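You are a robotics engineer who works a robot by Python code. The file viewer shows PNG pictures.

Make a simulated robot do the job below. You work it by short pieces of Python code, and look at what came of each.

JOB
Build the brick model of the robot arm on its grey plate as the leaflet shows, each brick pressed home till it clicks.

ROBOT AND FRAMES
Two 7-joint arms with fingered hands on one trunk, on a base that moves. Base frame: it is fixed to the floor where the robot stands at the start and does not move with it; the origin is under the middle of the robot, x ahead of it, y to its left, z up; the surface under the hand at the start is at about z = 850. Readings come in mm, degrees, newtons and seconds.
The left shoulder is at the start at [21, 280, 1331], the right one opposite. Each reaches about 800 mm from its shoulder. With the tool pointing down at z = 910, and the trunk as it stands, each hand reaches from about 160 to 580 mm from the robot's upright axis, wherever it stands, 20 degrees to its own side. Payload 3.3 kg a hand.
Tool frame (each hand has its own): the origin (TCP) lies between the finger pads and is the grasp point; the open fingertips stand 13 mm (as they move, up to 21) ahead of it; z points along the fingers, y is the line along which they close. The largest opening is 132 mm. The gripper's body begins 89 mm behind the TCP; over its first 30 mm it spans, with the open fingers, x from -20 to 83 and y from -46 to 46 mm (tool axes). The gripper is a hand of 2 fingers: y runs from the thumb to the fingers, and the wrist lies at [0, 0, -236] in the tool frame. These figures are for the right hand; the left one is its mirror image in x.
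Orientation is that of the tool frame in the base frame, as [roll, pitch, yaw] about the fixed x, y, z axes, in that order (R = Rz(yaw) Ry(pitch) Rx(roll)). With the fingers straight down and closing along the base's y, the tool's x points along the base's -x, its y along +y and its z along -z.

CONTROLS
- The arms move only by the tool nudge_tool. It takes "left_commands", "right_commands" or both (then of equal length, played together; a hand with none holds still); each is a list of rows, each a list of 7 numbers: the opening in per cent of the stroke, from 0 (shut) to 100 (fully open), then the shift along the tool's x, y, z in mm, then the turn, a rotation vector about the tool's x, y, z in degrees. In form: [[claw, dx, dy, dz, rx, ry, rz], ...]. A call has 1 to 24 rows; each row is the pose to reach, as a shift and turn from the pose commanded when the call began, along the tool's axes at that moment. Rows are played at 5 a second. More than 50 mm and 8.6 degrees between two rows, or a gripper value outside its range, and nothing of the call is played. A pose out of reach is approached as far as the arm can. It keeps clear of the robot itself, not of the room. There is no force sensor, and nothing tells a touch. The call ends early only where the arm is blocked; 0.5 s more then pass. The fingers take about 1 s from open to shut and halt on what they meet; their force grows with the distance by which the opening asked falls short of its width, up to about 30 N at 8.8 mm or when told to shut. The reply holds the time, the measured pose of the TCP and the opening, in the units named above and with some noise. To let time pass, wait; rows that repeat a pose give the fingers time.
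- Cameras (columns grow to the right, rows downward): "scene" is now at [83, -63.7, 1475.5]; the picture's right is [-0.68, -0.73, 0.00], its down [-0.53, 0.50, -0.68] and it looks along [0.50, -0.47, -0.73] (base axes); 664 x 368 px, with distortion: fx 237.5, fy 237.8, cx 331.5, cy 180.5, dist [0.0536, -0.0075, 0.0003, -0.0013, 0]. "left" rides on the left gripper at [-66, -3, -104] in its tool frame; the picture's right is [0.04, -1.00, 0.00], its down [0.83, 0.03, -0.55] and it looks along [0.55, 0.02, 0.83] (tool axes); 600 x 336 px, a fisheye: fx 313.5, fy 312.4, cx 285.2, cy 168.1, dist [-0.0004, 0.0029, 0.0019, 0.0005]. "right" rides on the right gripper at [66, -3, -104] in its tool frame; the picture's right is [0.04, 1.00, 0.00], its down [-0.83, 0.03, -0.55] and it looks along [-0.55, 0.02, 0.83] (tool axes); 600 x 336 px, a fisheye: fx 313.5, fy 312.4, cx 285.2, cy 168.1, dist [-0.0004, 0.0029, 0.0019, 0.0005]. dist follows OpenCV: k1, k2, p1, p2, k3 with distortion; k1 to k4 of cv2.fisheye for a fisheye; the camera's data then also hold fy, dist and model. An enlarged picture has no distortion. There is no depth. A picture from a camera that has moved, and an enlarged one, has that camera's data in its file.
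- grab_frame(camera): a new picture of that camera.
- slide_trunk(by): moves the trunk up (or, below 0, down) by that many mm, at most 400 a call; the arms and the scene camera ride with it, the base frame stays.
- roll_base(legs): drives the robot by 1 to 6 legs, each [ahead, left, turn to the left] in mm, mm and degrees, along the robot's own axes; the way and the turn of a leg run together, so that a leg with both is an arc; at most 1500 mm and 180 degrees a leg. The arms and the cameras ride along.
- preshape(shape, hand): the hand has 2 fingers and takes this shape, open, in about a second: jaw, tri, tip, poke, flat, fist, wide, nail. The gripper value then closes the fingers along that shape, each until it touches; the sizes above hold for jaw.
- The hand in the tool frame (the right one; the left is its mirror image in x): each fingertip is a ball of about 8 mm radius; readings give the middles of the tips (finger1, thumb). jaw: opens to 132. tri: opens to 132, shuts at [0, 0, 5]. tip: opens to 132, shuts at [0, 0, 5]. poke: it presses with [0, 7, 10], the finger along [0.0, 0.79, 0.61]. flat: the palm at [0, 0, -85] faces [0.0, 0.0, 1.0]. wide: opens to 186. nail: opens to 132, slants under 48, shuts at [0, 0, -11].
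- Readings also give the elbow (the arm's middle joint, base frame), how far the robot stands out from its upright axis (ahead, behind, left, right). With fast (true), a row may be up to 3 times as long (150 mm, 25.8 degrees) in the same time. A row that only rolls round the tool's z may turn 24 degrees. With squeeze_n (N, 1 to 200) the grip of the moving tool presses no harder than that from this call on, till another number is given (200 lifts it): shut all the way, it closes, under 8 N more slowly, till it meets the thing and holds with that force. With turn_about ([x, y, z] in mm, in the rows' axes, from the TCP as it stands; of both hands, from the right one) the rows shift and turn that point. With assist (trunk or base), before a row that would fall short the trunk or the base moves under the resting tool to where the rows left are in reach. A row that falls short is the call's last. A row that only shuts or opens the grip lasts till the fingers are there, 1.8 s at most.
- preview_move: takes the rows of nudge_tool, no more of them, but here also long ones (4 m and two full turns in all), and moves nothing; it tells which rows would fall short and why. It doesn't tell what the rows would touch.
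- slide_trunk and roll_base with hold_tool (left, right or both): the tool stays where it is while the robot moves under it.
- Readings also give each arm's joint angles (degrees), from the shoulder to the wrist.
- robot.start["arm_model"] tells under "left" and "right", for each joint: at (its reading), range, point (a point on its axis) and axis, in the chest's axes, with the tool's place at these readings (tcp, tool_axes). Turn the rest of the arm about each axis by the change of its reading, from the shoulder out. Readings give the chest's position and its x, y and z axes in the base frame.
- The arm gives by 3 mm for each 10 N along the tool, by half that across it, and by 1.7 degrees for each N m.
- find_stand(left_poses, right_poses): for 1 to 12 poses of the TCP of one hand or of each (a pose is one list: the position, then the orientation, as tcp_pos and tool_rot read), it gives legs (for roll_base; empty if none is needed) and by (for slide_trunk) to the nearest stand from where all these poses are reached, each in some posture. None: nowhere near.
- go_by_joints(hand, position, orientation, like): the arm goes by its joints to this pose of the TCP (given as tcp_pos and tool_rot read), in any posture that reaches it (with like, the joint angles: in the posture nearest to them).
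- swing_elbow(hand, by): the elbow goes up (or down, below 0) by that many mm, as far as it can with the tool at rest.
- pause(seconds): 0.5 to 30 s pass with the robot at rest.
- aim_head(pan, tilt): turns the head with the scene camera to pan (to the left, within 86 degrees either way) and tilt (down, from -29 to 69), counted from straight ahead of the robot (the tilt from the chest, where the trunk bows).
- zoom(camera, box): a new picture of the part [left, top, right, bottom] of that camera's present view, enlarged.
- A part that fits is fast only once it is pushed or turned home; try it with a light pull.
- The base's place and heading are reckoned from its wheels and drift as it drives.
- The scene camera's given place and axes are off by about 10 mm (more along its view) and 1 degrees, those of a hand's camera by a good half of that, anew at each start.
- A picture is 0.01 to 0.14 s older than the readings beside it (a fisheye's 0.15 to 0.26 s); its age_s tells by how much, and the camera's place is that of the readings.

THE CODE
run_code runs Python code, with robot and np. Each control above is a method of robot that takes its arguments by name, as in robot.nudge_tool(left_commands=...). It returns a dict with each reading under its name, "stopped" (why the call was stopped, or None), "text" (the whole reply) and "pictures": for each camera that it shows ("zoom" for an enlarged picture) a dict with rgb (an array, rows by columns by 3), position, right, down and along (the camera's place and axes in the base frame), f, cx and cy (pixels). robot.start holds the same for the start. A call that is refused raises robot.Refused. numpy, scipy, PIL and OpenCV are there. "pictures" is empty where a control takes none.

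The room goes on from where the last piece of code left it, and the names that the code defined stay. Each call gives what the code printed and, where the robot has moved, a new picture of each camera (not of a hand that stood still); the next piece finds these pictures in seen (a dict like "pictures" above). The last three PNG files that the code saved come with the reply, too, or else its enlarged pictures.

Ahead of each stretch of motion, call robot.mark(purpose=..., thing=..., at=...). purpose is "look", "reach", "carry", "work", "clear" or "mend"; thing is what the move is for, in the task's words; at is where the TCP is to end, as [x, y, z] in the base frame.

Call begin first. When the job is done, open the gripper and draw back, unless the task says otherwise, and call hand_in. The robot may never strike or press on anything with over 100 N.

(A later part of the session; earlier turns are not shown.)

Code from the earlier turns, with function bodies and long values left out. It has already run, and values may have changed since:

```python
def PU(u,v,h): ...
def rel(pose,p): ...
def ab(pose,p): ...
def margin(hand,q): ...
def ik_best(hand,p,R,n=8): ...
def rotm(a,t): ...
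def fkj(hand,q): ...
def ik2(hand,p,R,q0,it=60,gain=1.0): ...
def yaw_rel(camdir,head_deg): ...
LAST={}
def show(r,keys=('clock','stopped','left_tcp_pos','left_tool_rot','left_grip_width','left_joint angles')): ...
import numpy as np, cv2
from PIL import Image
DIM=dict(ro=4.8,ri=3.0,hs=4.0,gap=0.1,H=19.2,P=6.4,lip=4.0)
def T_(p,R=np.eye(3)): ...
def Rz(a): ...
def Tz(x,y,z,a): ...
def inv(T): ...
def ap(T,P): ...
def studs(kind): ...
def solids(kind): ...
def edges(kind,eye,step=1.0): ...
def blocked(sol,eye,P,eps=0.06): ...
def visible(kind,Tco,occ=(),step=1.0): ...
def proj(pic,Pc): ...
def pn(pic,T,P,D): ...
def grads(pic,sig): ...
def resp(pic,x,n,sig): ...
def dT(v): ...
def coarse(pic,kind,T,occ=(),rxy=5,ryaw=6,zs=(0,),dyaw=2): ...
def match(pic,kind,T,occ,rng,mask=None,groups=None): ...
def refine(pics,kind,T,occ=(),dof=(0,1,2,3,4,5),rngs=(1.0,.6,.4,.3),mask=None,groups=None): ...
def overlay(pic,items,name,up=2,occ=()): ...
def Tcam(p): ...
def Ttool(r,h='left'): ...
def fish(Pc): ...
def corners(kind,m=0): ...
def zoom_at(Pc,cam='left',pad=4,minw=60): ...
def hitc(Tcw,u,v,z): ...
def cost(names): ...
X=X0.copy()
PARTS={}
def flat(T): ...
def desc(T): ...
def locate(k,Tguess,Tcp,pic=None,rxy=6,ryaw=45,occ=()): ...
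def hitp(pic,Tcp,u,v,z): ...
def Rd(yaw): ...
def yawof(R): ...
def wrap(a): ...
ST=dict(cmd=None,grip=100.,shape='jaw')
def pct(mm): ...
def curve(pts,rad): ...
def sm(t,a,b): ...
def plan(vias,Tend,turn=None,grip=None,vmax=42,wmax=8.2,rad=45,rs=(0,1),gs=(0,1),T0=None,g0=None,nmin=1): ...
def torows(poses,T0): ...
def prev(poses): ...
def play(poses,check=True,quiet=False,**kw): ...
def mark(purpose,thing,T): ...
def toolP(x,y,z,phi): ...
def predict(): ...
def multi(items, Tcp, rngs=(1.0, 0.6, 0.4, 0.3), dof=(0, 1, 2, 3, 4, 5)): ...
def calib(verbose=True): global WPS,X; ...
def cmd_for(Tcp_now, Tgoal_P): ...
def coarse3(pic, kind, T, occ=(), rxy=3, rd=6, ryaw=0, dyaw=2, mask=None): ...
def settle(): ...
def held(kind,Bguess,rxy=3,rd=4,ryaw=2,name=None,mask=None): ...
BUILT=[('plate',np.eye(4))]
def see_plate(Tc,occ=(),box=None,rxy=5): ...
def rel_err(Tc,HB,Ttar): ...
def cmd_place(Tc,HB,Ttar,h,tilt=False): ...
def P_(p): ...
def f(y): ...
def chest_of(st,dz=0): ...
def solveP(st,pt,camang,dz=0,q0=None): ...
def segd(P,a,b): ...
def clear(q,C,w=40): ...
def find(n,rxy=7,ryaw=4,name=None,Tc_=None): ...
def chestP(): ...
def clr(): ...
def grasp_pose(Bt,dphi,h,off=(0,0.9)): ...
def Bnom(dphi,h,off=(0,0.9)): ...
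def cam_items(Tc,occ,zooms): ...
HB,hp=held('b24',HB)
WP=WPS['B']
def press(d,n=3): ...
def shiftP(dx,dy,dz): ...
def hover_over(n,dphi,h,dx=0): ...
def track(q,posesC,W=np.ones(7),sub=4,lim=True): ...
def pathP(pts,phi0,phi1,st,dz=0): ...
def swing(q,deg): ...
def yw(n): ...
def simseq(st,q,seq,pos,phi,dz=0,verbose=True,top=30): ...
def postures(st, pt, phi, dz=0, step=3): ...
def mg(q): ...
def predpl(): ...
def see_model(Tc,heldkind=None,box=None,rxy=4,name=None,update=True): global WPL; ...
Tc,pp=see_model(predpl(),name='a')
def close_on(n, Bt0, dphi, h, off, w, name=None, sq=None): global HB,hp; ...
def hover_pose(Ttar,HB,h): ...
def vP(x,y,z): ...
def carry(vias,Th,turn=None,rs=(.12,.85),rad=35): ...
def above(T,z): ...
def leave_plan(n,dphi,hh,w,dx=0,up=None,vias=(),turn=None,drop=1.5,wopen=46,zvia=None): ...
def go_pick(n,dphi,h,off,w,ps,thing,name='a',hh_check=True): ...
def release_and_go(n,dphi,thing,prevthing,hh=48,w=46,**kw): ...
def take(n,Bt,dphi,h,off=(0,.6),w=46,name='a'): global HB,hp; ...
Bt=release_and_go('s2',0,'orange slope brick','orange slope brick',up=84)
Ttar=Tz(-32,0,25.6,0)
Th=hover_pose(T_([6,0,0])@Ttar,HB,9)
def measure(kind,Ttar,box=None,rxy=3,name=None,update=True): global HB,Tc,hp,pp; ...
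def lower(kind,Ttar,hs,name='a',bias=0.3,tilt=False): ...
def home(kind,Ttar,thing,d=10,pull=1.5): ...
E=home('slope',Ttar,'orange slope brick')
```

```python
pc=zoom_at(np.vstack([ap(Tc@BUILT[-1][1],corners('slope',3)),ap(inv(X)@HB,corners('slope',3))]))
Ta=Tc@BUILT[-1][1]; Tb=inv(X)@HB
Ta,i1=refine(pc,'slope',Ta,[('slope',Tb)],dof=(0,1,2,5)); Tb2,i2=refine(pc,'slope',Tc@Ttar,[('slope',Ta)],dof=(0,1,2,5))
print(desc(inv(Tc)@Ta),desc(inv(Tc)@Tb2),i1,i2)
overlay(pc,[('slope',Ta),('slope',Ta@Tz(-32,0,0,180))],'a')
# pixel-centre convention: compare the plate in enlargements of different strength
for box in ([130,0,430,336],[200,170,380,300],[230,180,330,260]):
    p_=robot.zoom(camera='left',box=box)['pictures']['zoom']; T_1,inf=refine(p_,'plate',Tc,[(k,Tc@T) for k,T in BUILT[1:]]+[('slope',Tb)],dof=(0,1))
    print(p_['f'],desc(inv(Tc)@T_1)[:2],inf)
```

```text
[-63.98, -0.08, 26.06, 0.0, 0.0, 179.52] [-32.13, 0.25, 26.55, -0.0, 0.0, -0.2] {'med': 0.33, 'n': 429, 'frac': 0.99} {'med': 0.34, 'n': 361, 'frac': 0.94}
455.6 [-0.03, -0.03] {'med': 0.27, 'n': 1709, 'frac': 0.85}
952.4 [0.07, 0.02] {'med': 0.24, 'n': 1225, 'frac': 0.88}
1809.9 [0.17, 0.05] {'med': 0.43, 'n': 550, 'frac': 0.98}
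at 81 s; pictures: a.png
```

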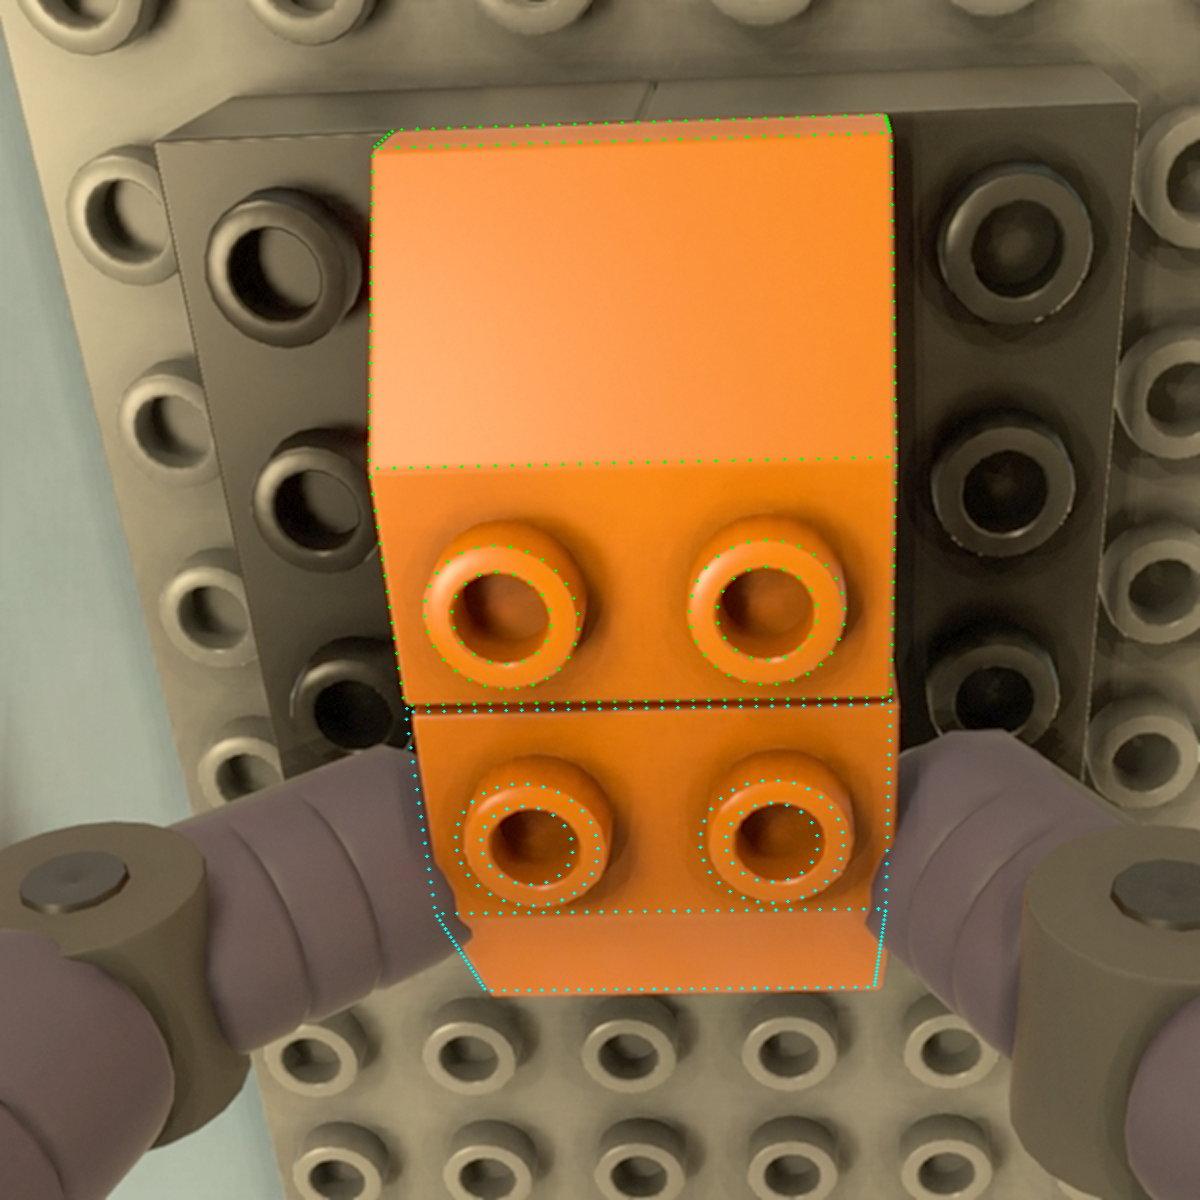

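```python
def proj(pic,Pc):
    o=0 if 'model' in pic else .5
    return np.c_[pic['f']*Pc[:,0]/Pc[:,2]+pic['cx']-o,pic['f']*Pc[:,1]/Pc[:,2]+pic['cy']-o]
def pair(kind,Ttar,idx=-1):
    k0,T0=BUILT[idx]; Ta=Tc@T0; Tb=inv(X)@HB
    pc=zoom_at(np.vstack([ap(Ta,corners(k0,3)),ap(Tb,corners(kind,3))]))
    Ta,i1=refine(pc,k0,Ta,[(kind,Tb)],dof=(0,1,2,5)); Tb2,i2=refine(pc,kind,Tc@Ttar,[(k0,Ta)],dof=(0,1,2,5))
    print('pair: neighbour',desc(inv(T0)@inv(Tc)@Ta),'this',desc(inv(Ttar)@inv(Tc)@Tb2)); return pc
E=measure('slope',Ttar); pair('slope',Ttar)
press(3,1); E=measure('slope',Ttar,name='a'); pair('slope',Ttar);
```

```text
plate {'med': 0.25, 'n': 1708, 'frac': 0.88} f 550.4
plate in table frame [1.32, -0.85, -0.28, 0.08, 0.01, 0.15]
held in tool [1.02, 3.1, 16.33, -179.25, 0.99, 0.12] {'med': 0.37, 'n': 348, 'frac': 0.91}
>>> brick rel target [0.22, 0.08, 0.68, -0.43, -0.5, -0.19]  cmd-read [0.13, 0.88, -7.55, 0.35, 0.01, 0.18]
pair: neighbour [-0.0, 0.07, 0.51, 0.0, 0.0, -0.48] this [-0.14, 0.25, 0.96, 0.0, 0.0, -0.2]
t 81.1 rows 1 err(tool) [-0.22, 0.41, -9.26, 0.55, 0.01, 0.28] w 30.1 tips [[0.6, 23.5, 3.8], [0.1, -18.6, 2.4]] q [-8.7, 88.1, -112.9, 64.2, 33.5, 20.9, -1.8]
plate {'med': 0.24, 'n': 1715, 'frac': 0.89} f 544.8
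plate in table frame [0.89, -0.67, -1.0, 0.07, 0.11, 0.24]
held in tool [1.13, 3.99, 15.72, -178.77, 0.92, 0.2] {'med': 0.41, 'n': 349, 'frac': 0.92}
>>> brick rel target [0.25, 0.1, 0.26, 0.16, -0.33, -0.26]  cmd-read [-0.31, -0.1, -8.88, 0.45, -0.19, 0.08]
pair: neighbour [-0.04, 0.08, 0.43, 0.0, 0.0, -0.44] this [0.02, 0.05, 0.42, 0.0, 0.0, -0.37]
at 82 s; pictures: scene, a.png
```

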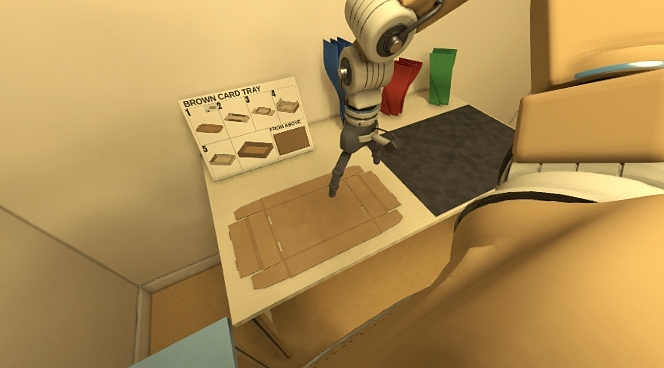

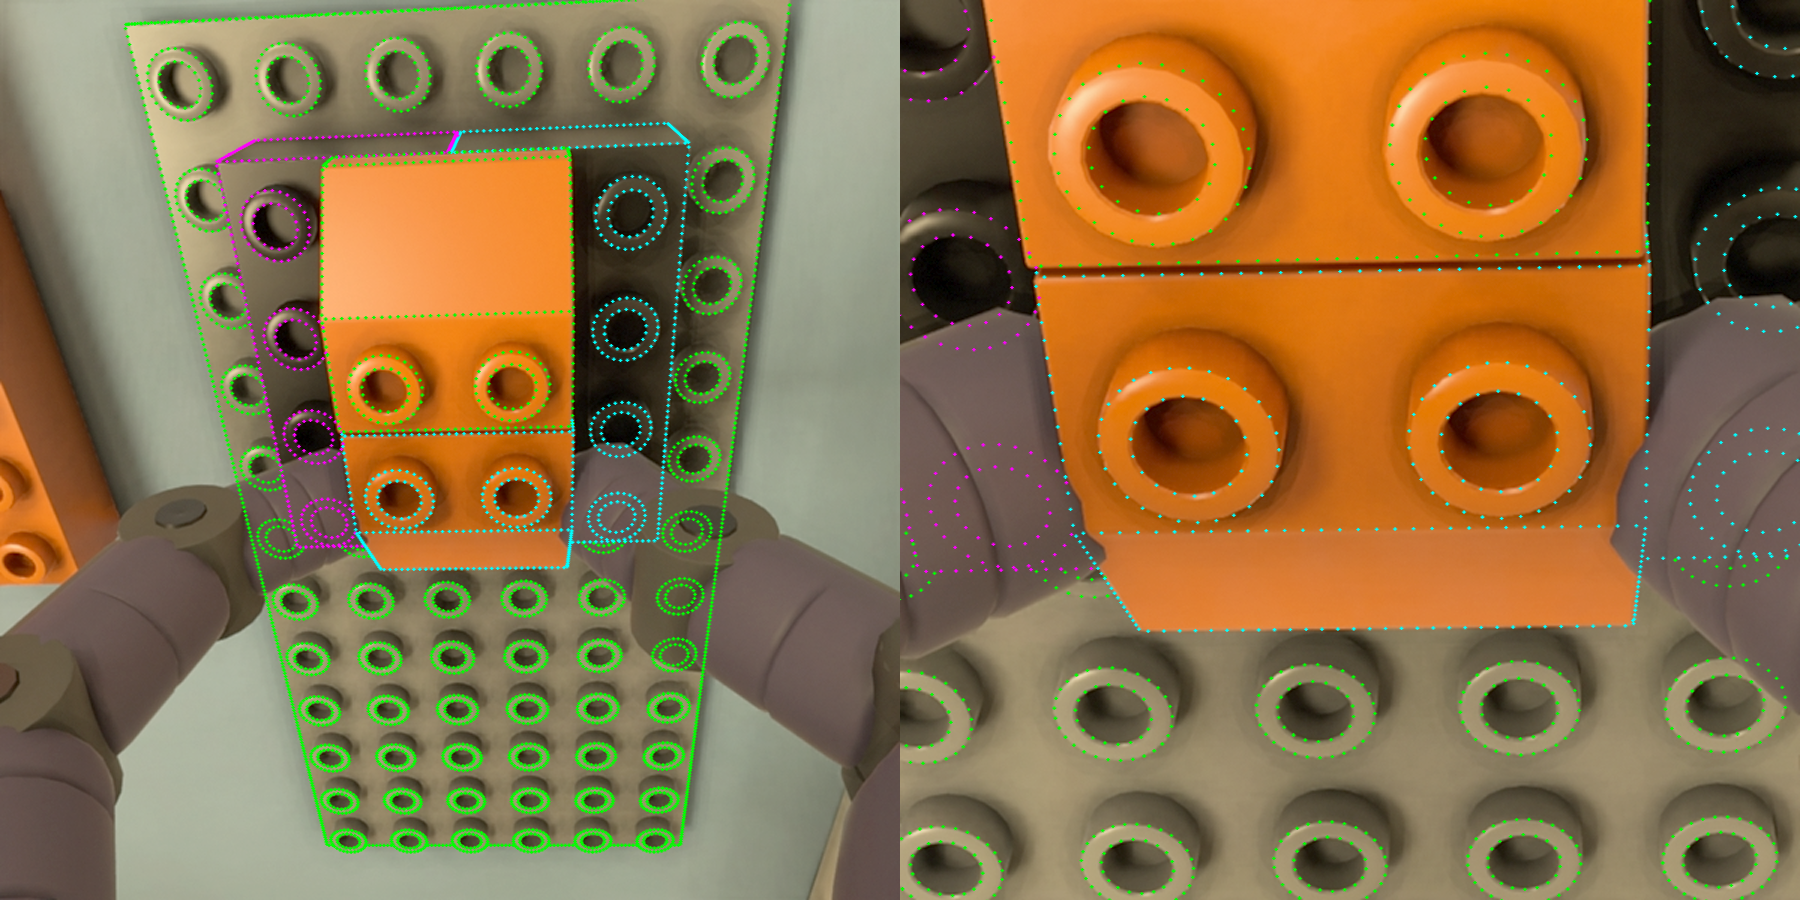

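```python
press(-11.3,2); E=measure('slope',Ttar,update=False); pair('slope',Ttar)
def simpath(ps,show_every=0):
    Ci=inv(WP@chestP()); o=track(np.array(LAST['left_joint angles']),[Ci@T for g,T in ps],sub=2); C=chestP()
    if show_every:
        for (q,e),(g,T) in list(zip(o,ps))[::show_every]: print('    ',(inv(WP)@T)[:3,3].round(),q.round().astype(int).tolist(),round(e,1),clear(q,C))
    return o
for n,dp in (('r1',0),('r1',90),('r2',0),('r2',90)):
    ps=leave_plan(n,dp,48,46,up=86,vias=[vP(170,-5,80)]); 
    if dp==90: simpath(ps,3)
```

```text
t 82.9 rows 2 err(tool) [-0.27, -0.41, 0.12, -0.05, 0.11, 0.19] w 30.5 tips [[-0.4, 22.8, 3.7], [-0.4, -17.5, 2.4]] q [-8.5, 89.1, -112.6, 65.5, 33.0, 21.2, -2.4]
plate {'med': 0.25, 'n': 1683, 'frac': 0.87} f 554.0
plate in table frame [0.98, 0.32, 0.5, 0.57, 0.02, 0.07]
held in tool [1.02, 3.29, 16.7, -177.87, 0.74, 0.28] {'med': 0.4, 'n': 341, 'frac': 0.9}
>>> brick rel target [0.25, 0.06, 0.25, 0.16, -0.37, -0.26]  cmd-read [-0.13, -0.58, 0.01, 0.05, 0.11, 0.19]
pair: neighbour [-0.01, 0.09, 0.41, -0.0, 0.0, -0.4] this [0.02, 0.01, 0.35, 0.0, 0.0, -0.38]
r1 rows 14 predicted end q [ 15.  72. -32.  73. -70. -12. -54.] maxerr 0.0 leaflet upper 100, wall fore 44 | every row is in reach
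r1 rows 14 predicted end q [ 21.  75. -42.  75. -66.  -9.  39.] maxerr 0.0 leaflet upper 113, wall fore 48 | every row is in reach
     [-32.   3.  42.] [-7, 90, -112, 68, 30, 21, -4] 0.0 leaflet fore 146, wall f2 32
     [-18.   3.  82.] [-6, 100, -108, 79, 25, 21, -8] 0.0 leaflet hand 160, wall f2 33
     [97. -2. 82.] [-1, 106, -82, 93, -7, 14, 8] 0.0 leaflet hand 97, wall f2 42
     [212.  -6.  77.] [5, 98, -57, 93, -38, 6, 29] 0.0 leaflet cam 100, wall wrist 54
     [310.  -7.  61.] [20, 77, -42, 77, -67, -8, 41] 0.0 leaflet upper 122, wall fore 49
r2 rows 16 predicted end q [ 35.  59. -36.  59. -79. -23. -75.] maxerr 0.0 leaflet upper 77, wall fore 50 | every row is in reach
r2 rows 16 predicted end q [ 36.  60. -41.  60. -77. -20.  17.] maxerr 0.0 leaflet upper 82, wall fore 52 | every row is in reach
     [-32.   3.  42.] [-7, 90, -112, 68, 30, 21, -4] 0.0 leaflet fore 146, wall f2 32
     [-18.   3.  82.] [-6, 100, -108, 79, 25, 21, -9] 0.0 leaflet hand 160, wall f2 33
     [98. -2. 82.] [-3, 106, -81, 93, -7, 14, -2] 0.0 leaflet hand 97, wall f2 39
     [214.  -9.  78.] [2, 98, -54, 93, -38, 6, 12] 0.0 leaflet hand 105, wall f2 50
     [330. -19.  73.] [22, 74, -37, 78, -74, -11, 17] 0.0 leaflet upper 115, wall fore 54
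     [392. -24.  48.] [36, 60, -41, 60, -77, -20, 17] 0.0 leaflet upper 82, wall fore 52
at 84 s; pictures: scene, 278_zoom.png, 279_zoom.png, 280_zoom.png
```

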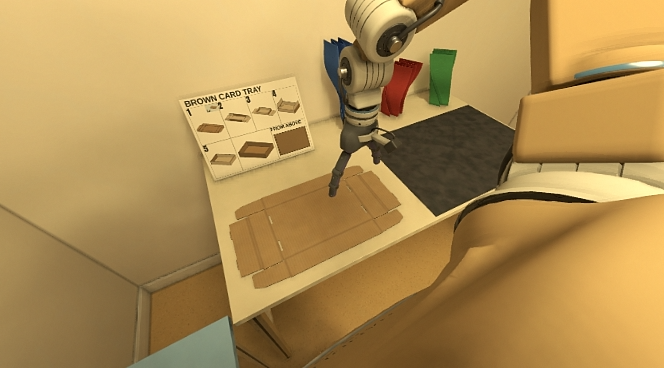

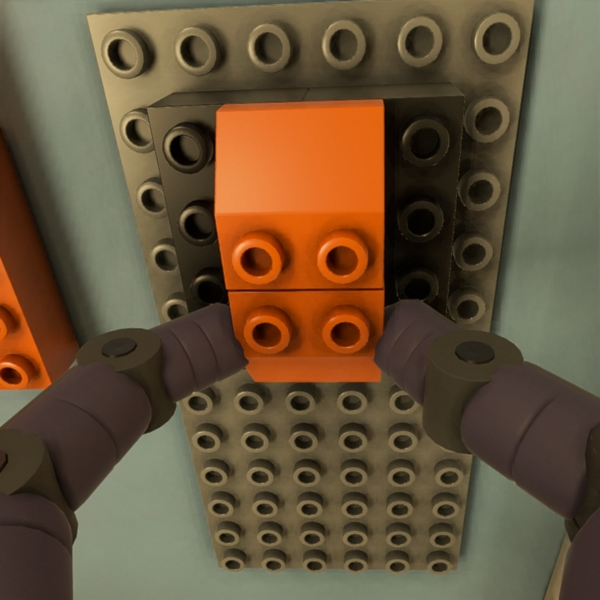

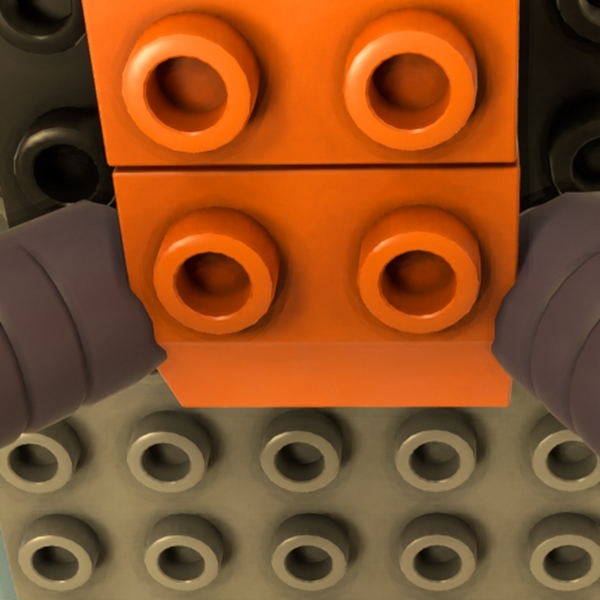

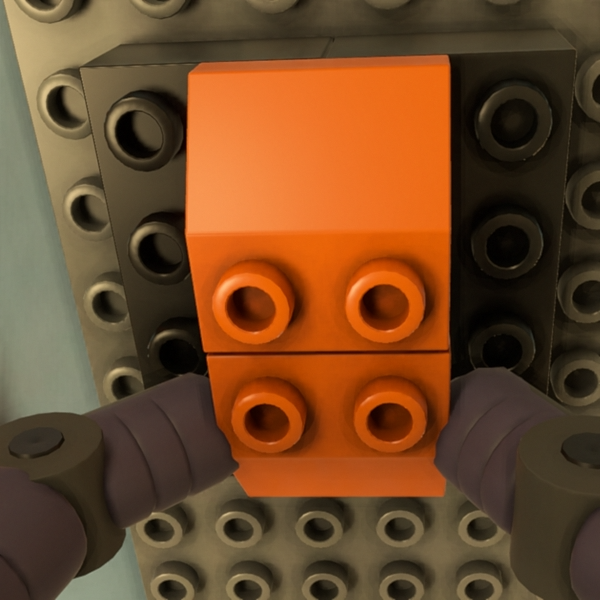

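```python
BUILT.append(('slope',Ttar.copy()))
Bt=release_and_go('r2',90,'black round brick','orange slope brick',up=86,vias=[vP(170,-5,82)])
```

```text
r2 rows 16 predicted end q [ 36.  60. -40.  60. -77. -21.  17.] maxerr 0.0 leaflet upper 82, wall fore 52 | every row is in reach
t 88.1 rows 14 err(tool) [0.24, 0.36, -2.18, -0.1, -0.4, -0.17] w 44.8 tips [[0.0, 30.3, 6.8], [-0.2, -32.2, 4.9]] q [38.7, 62.8, -47.6, 63.4, -75.4, -16.0, 19.8]
leaflet upper 91, wall fore 56 elbow [212. -99. 413.]
r2 [391.46, -23.57, 0.0, 0.0, 0.0, -45.34] moved [-1.3  0.9  0. ] {'med': 0.46, 'n': 486, 'frac': 0.98}
in tool [-0.73, -1.08, 50.38, -179.9, -0.0, 90.51]
at 89 s; pictures: scene, left, b.png
```

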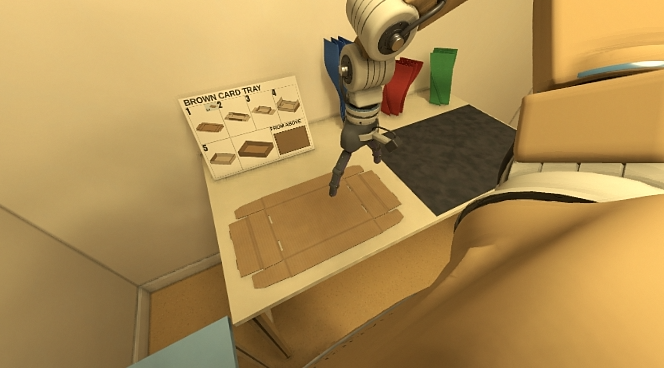

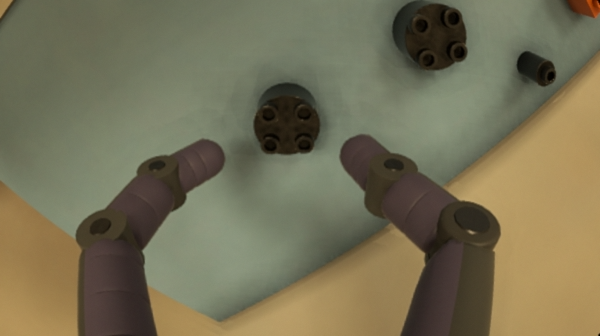

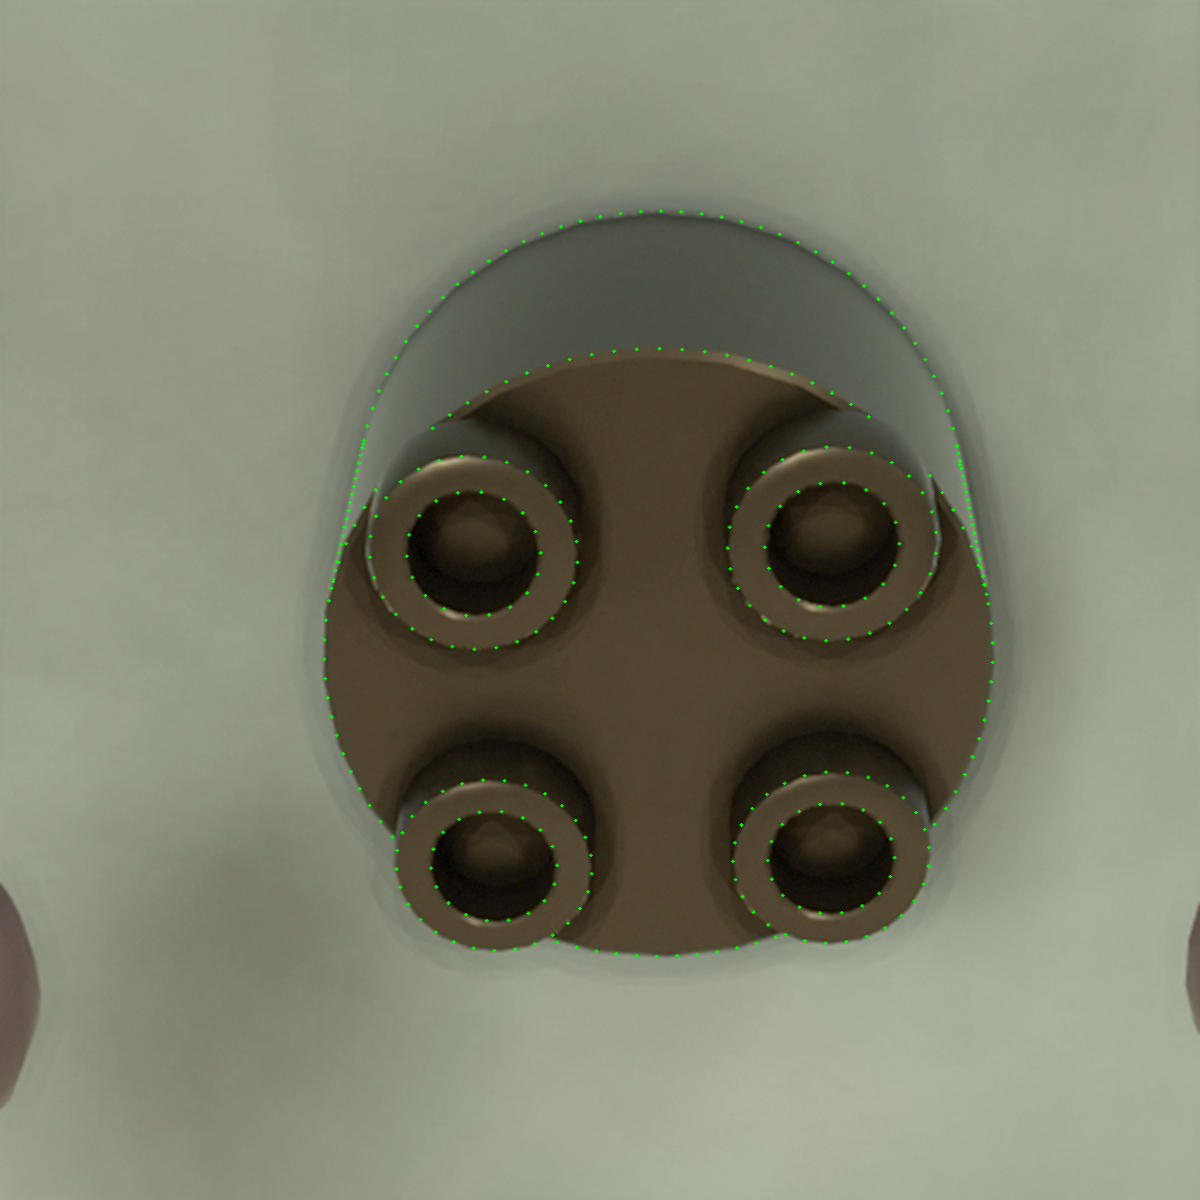

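```python
def take2(n,Bt,dphi,h,off=(0,.6),w=46,h1=None,name=None):
    global HB,hp
    k=PARTS[n][0]; h1=h+1.5 if h1 is None else h1
    play(plan([],grasp_pose(Bt,dphi,h1,off),vmax=16)); settle()
    T=inv(X)@Bnom(dphi,h1,off); pic=zoom_at(ap(T,corners(k,5))); T=coarse3(pic,k,T,rxy=3.5,rd=4.5); T,info=refine(pic,k,T,dof=(0,1,2,5)); Bt=X@T; print('before closing',desc(Bt),info)
    if info['frac']<.6: overlay(pic,[(k,T)],'a'); raise RuntimeError('part not where expected')
    Tg=grasp_pose(Bt,dphi,h,off); play([(ST['grip'],Tg),(0,Tg),(0,Tg)],check=False); settle()
    HB,hp=held(k,Bnom(dphi,h-1.3,off),name=name,ryaw=4); print('width',LAST['left_grip_width'])
take2('r2',Bt,90,18,name='b')
assert 24<LAST['left_grip_width']<32 and abs(HB[0,3])<3
PARTS.pop('r2'); Ttar=Tz(-48,0,44.8,-90); Th=hover_pose(Ttar,HB,9); print(desc(inv(WP)@Th))
mark('carry','black round brick',hover_pose(Ttar,HB,0))
carry([above(ST['cmd'],62),vP(170,-5,82),above(Th,102)],Th,rad=30)
E=measure('round',Ttar,name='a',rxy=5)
```

```text
t 89.6 rows 3 err(tool) [0.84, 0.47, -1.16, -0.2, 0.0, -0.08] w 44.8 tips [[0.0, 30.3, 6.8], [-0.2, -32.2, 4.9]] q [37.0, 59.6, -49.5, 57.1, -69.6, -15.3, 14.5]
before closing [0.25, 1.84, 17.27, 180.0, 0.0, 90.02] {'med': 0.51, 'n': 486, 'frac': 0.99}
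t 91.5 rows 3 err(tool) [1.94, 0.72, -0.23, -0.2, 0.1, -0.1] w 26.0 tips [[-0.2, 20.6, 5.0], [0.0, -20.8, 3.1]] q [37.1, 59.6, -49.4, 57.4, -69.9, -15.6, 14.9]
held in tool [-0.9, 1.78, 17.0, 179.69, -1.08, 89.94] {'med': 0.56, 'n': 478, 'frac': 0.97}
width 26.0
[-46.22, 0.92, 70.8, 180.0, 0.0, 0.18]
predicted end q [   2.   94. -126.   72.   37.   19.   -5.] maxerr 0.0
t 95.2 rows 14 err(tool) [0.85, 0.93, 0.12, -0.1, -0.3, -0.09] w 25.8 tips [[-0.2, 20.6, 5.0], [-0.2, -19.7, 3.3]] q [0.3, 93.8, -125.6, 71.2, 37.6, 19.0, -3.8]
leaflet fore 169, wall f2 36 elbow [ 80. -93. 517.]
plate {'med': 0.25, 'n': 1676, 'frac': 0.86} f 632.9
plate in table frame [1.49, -0.5, -0.93, 0.08, 0.11, 0.23]
held in tool [-0.98, 1.73, 17.8, 180.0, -1.08, 90.24] {'med': 0.64, 'n': 463, 'frac': 0.94}
>>> brick rel target [1.11, -0.08, 9.02, -0.19, 1.0, -0.11]  cmd-read [0.8, 1.06, 0.02, 0.0, -0.3, -0.19]
at 96 s; pictures: scene, left, b.png, a.png
```

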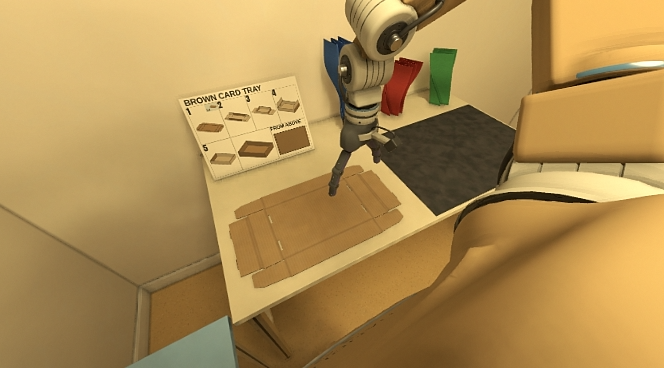

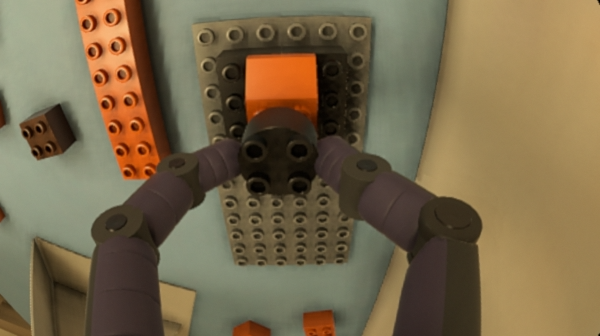

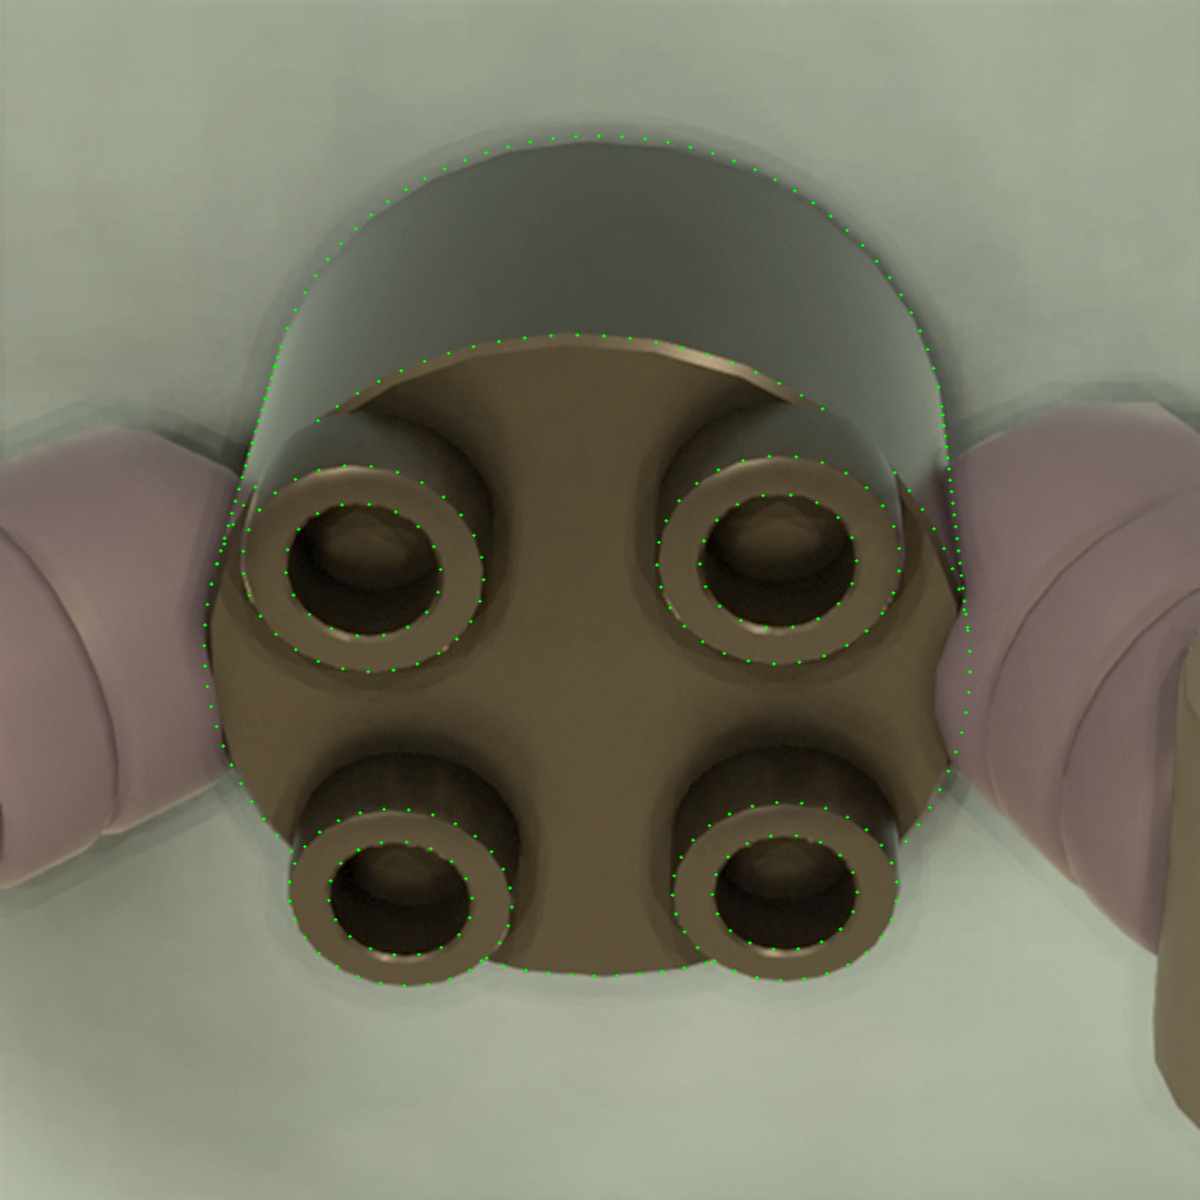

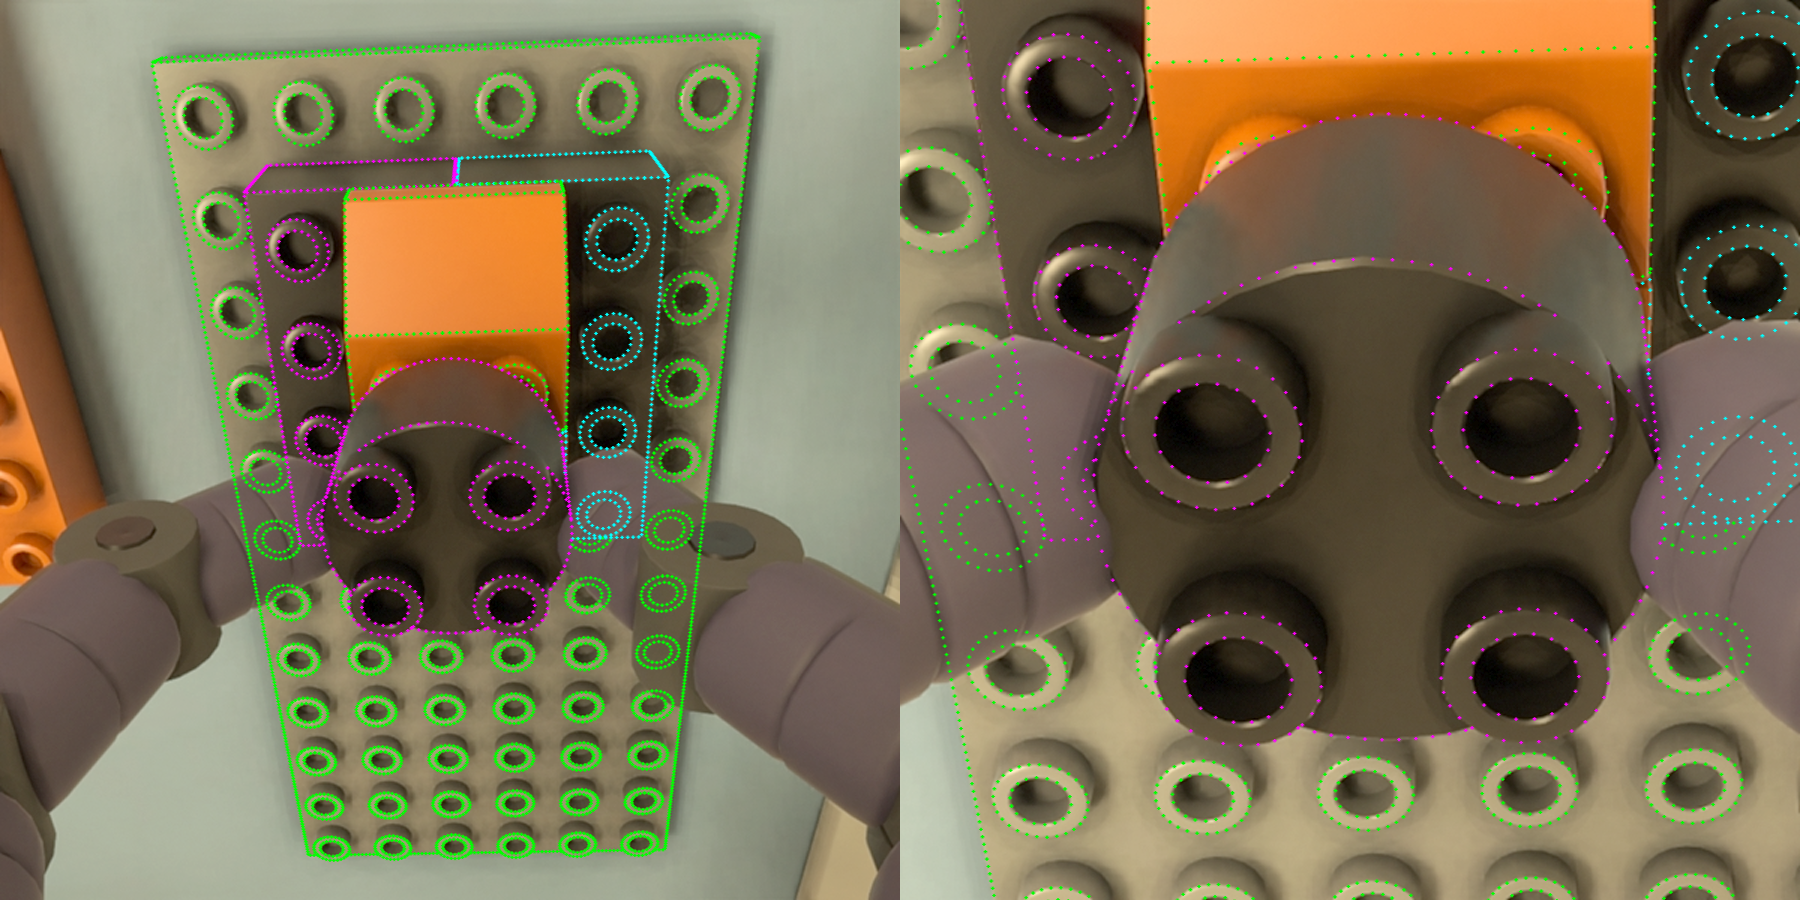

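```python
def lateral(E,Ttar,bias=.25):
    d=(inv(Ttar)@inv(Tc)@inv(X))[:2,0]; return np.linalg.norm(E[:2,3]-d*bias)
E=lower('round',Ttar,[6.3,3.2],tilt=True,bias=.25,name=None); print('lateral',lateral(E,Ttar))
if lateral(E,Ttar)<.45 and E[2,3]<4.3: E=home('round',Ttar,'black round brick',d=11)
```

```text
t 96.7 rows 2 err(tool) [0.35, 0.3, -1.72, -0.1, -0.18, 0.02] w 25.8 tips [[-0.2, 20.6, 5.0], [-0.2, -19.7, 3.3]] q [-0.1, 91.7, -126.7, 67.6, 39.6, 20.5, -1.0]
plate {'med': 0.25, 'n': 1685, 'frac': 0.87} f 626.1
plate in table frame [0.94, 0.18, 0.71, 0.02, 0.01, -0.05]
held in tool [-1.2, 1.68, 17.47, 179.98, -1.07, 90.19] {'med': 0.59, 'n': 450, 'frac': 0.94}
>>> brick rel target [0.15, 0.26, 3.73, -0.01, -0.04, 0.12]  cmd-read [0.35, 0.3, -1.72, -0.1, -0.18, 0.02]
lateral 0.15539386739453906
t 98.2 rows 3 err(tool) [0.43, -0.73, -6.24, 0.1, -0.28, -0.08] w 26.4 tips [[-0.2, 20.6, 5.0], [-0.2, -19.7, 3.3]] q [-0.7, 90.0, -127.2, 65.3, 40.8, 20.1, 0.8]
plate {'med': 0.25, 'n': 1718, 'frac': 0.88} f 612.1
plate in table frame [0.89, 1.29, -0.98, 0.04, 0.05, 0.1]
held in tool [-1.18, 1.96, 16.4, 179.77, -1.04, 90.21] {'med': 0.52, 'n': 456, 'frac': 0.95}
>>> brick rel target [0.12, 0.3, -0.15, -0.28, 0.09, 0.05]  cmd-read [0.39, -0.83, -6.14, 0.1, -0.28, -0.08]
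t 99.3 rows 2 err(tool) [-0.41, 0.04, 0.55, -0.1, -0.28, -0.08] w 26.7 tips [[-0.2, 20.6, 5.0], [-0.2, -19.7, 3.3]] q [-0.4, 91.0, -126.7, 66.7, 40.0, 20.3, -0.4]
plate {'med': 0.27, 'n': 1707, 'frac': 0.87} f 622.6
plate in table frame [0.02, 0.48, 0.62, 0.12, 0.38, 0.21]
held in tool [-1.32, 1.7, 17.41, 179.34, -1.16, 90.26] {'med': 0.55, 'n': 452, 'frac': 0.94}
>>> brick rel target [0.14, 0.33, -0.24, -0.28, 0.05, -0.0]  cmd-read [-0.1, 0.24, 0.15, -0.0, -0.18, -0.18]
PULLED
at 100 s; pictures: scene, left, a.png, b.png
```

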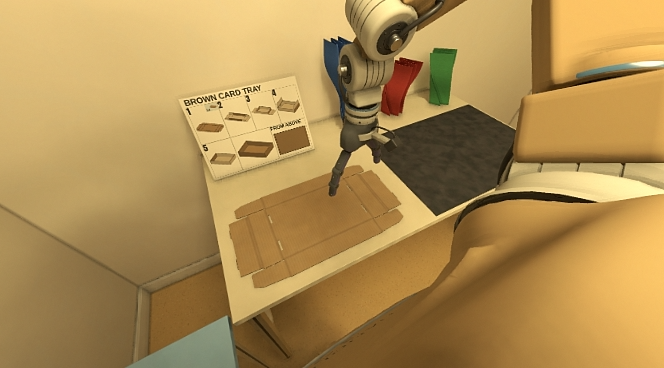

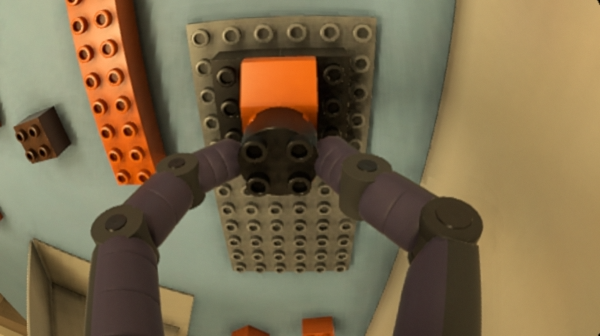

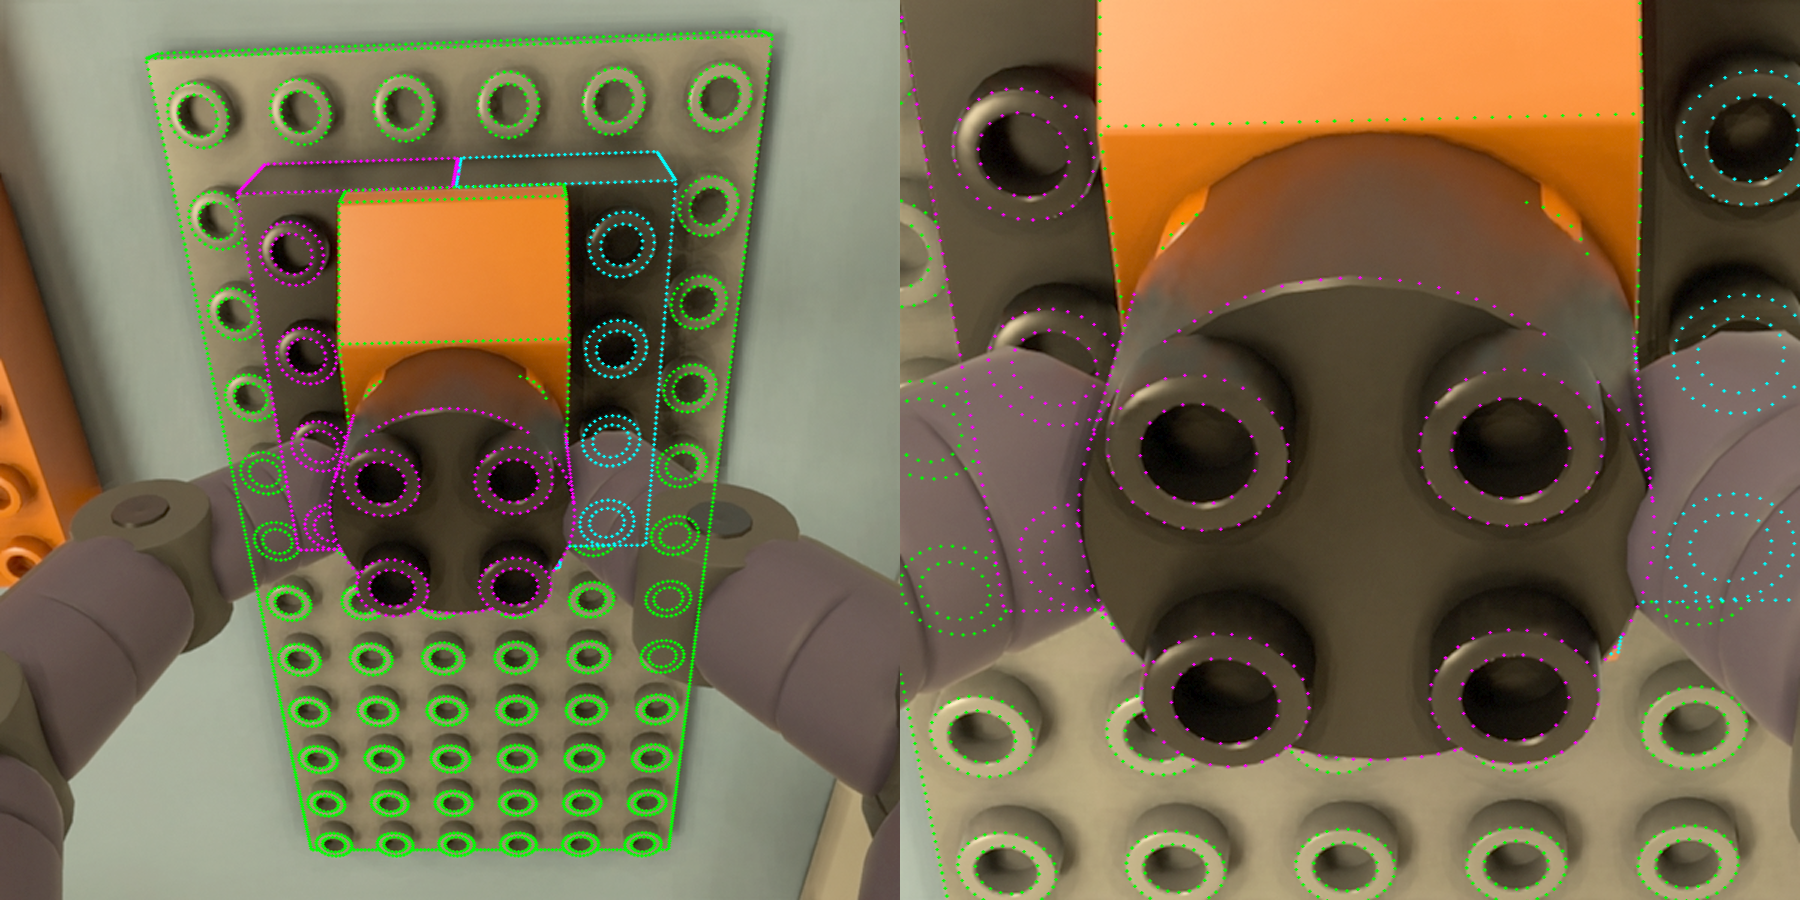

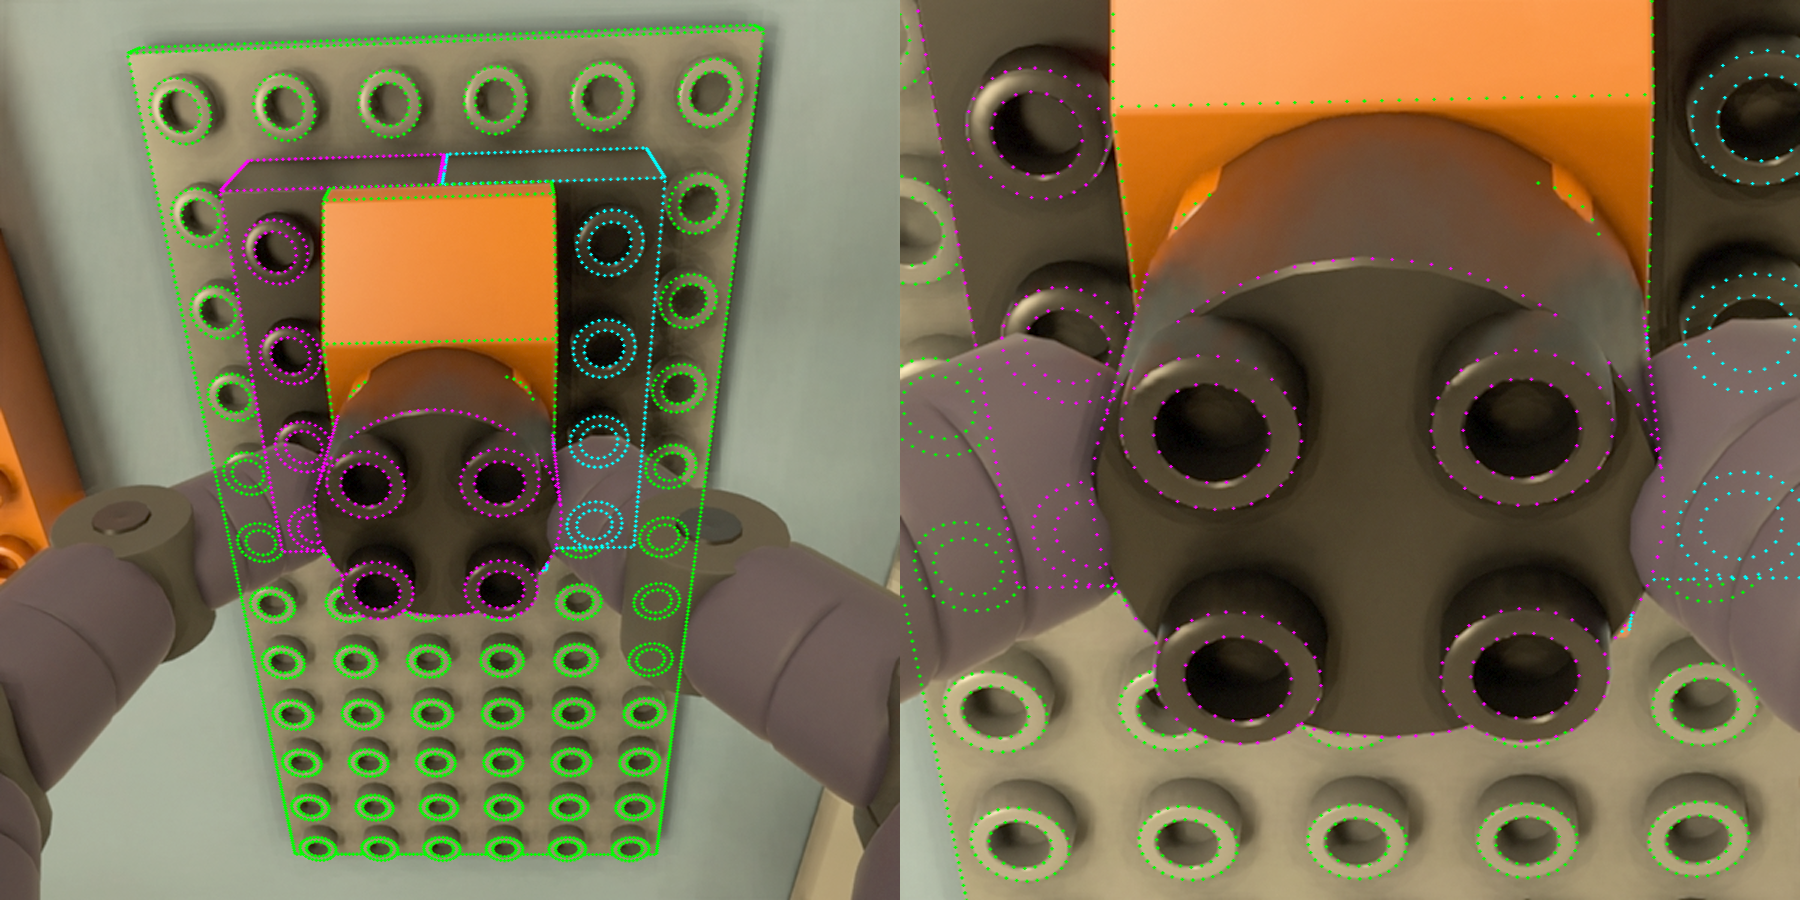

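```python
BUILT.append(('round',Ttar.copy()))
Bt=release_and_go('o22',0,'orange 2x2 brick','black round brick',up=102,zvia=78)
take('o22',Bt,0,18,name=None)
assert 22<LAST['left_grip_width']<32 and abs(HB[0,3])<3
PARTS.pop('o22'); Ttar=Tz(-48,0,64,0); Th=hover_pose(Ttar,HB,9)
mark('carry','orange 2x2 brick',hover_pose(Ttar,HB,0))
carry([above(ST['cmd'],75),above(Th,122)],Th,rad=30)
E=measure('b22',Ttar,name='a',rxy=5)
```

```text
o22 rows 11 predicted end q [ -11.   76. -138.  110.   65.  -23.  -48.] maxerr 0.0 leaflet upper 119, wall upper 152 | every row is in reach
t 103.2 rows 9 err(tool) [-1.28, 0.87, -1.48, -0.1, -0.1, -0.19] w 47.2 tips [[0.5, 30.4, 4.6], [0.1, -32.6, 4.3]] q [-23.6, 77.9, -122.9, 109.2, 61.8, -20.9, -48.2]
leaflet hand 131, wall upper 154 elbow [  55. -113.  450.]
o22 [-64.32, -244.5, 0.96, 0.0, 0.0, -11.56] moved [-1.6  1.2  1. ] {'med': 0.4, 'n': 540, 'frac': 0.98}
in tool [-0.46, -0.92, 48.82, -179.8, 0.2, 0.82]
t 106.1 rows 5 err(tool) [0.63, 0.43, 0.5, -0.3, -0.1, -0.31] w 28.3 tips [[0.3, 20.3, 4.0], [-0.1, -20.4, 3.4]] q [-21.4, 74.5, -120.8, 103.6, 56.6, -22.2, -44.4]
held in tool [-1.42, 0.44, 16.55, -179.72, 0.19, 0.13] {'med': 0.56, 'n': 511, 'frac': 0.95}
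width 27.9
predicted end q [ -13.   97. -113.   74.   38.   19.   -4.] maxerr 0.0
t 109.7 rows 10 err(tool) [-0.72, -1.81, 0.07, -0.3, 0.0, -0.13] w 27.9 tips [[0.3, 20.3, 4.0], [-0.1, -20.4, 3.4]] q [-16.2, 95.7, -112.9, 72.5, 41.8, 18.9, -1.8]
leaflet fore 181, wall f2 33 elbow [ 87. -89. 528.]
plate {'med': 0.25, 'n': 1536, 'frac': 0.85} f 675.2
plate in table frame [0.36, 1.61, -0.83, -0.05, 0.03, 0.04]
held in tool [-1.47, 0.39, 16.61, -179.34, 0.27, 0.17] {'med': 0.58, 'n': 521, 'frac': 0.96}
>>> brick rel target [-0.34, 1.21, 9.58, 0.4, -0.3, 0.15]  cmd-read [-0.77, -1.68, 0.17, -0.3, 0.0, -0.13]
at 111 s; pictures: scene, left, b.png, a.png
```

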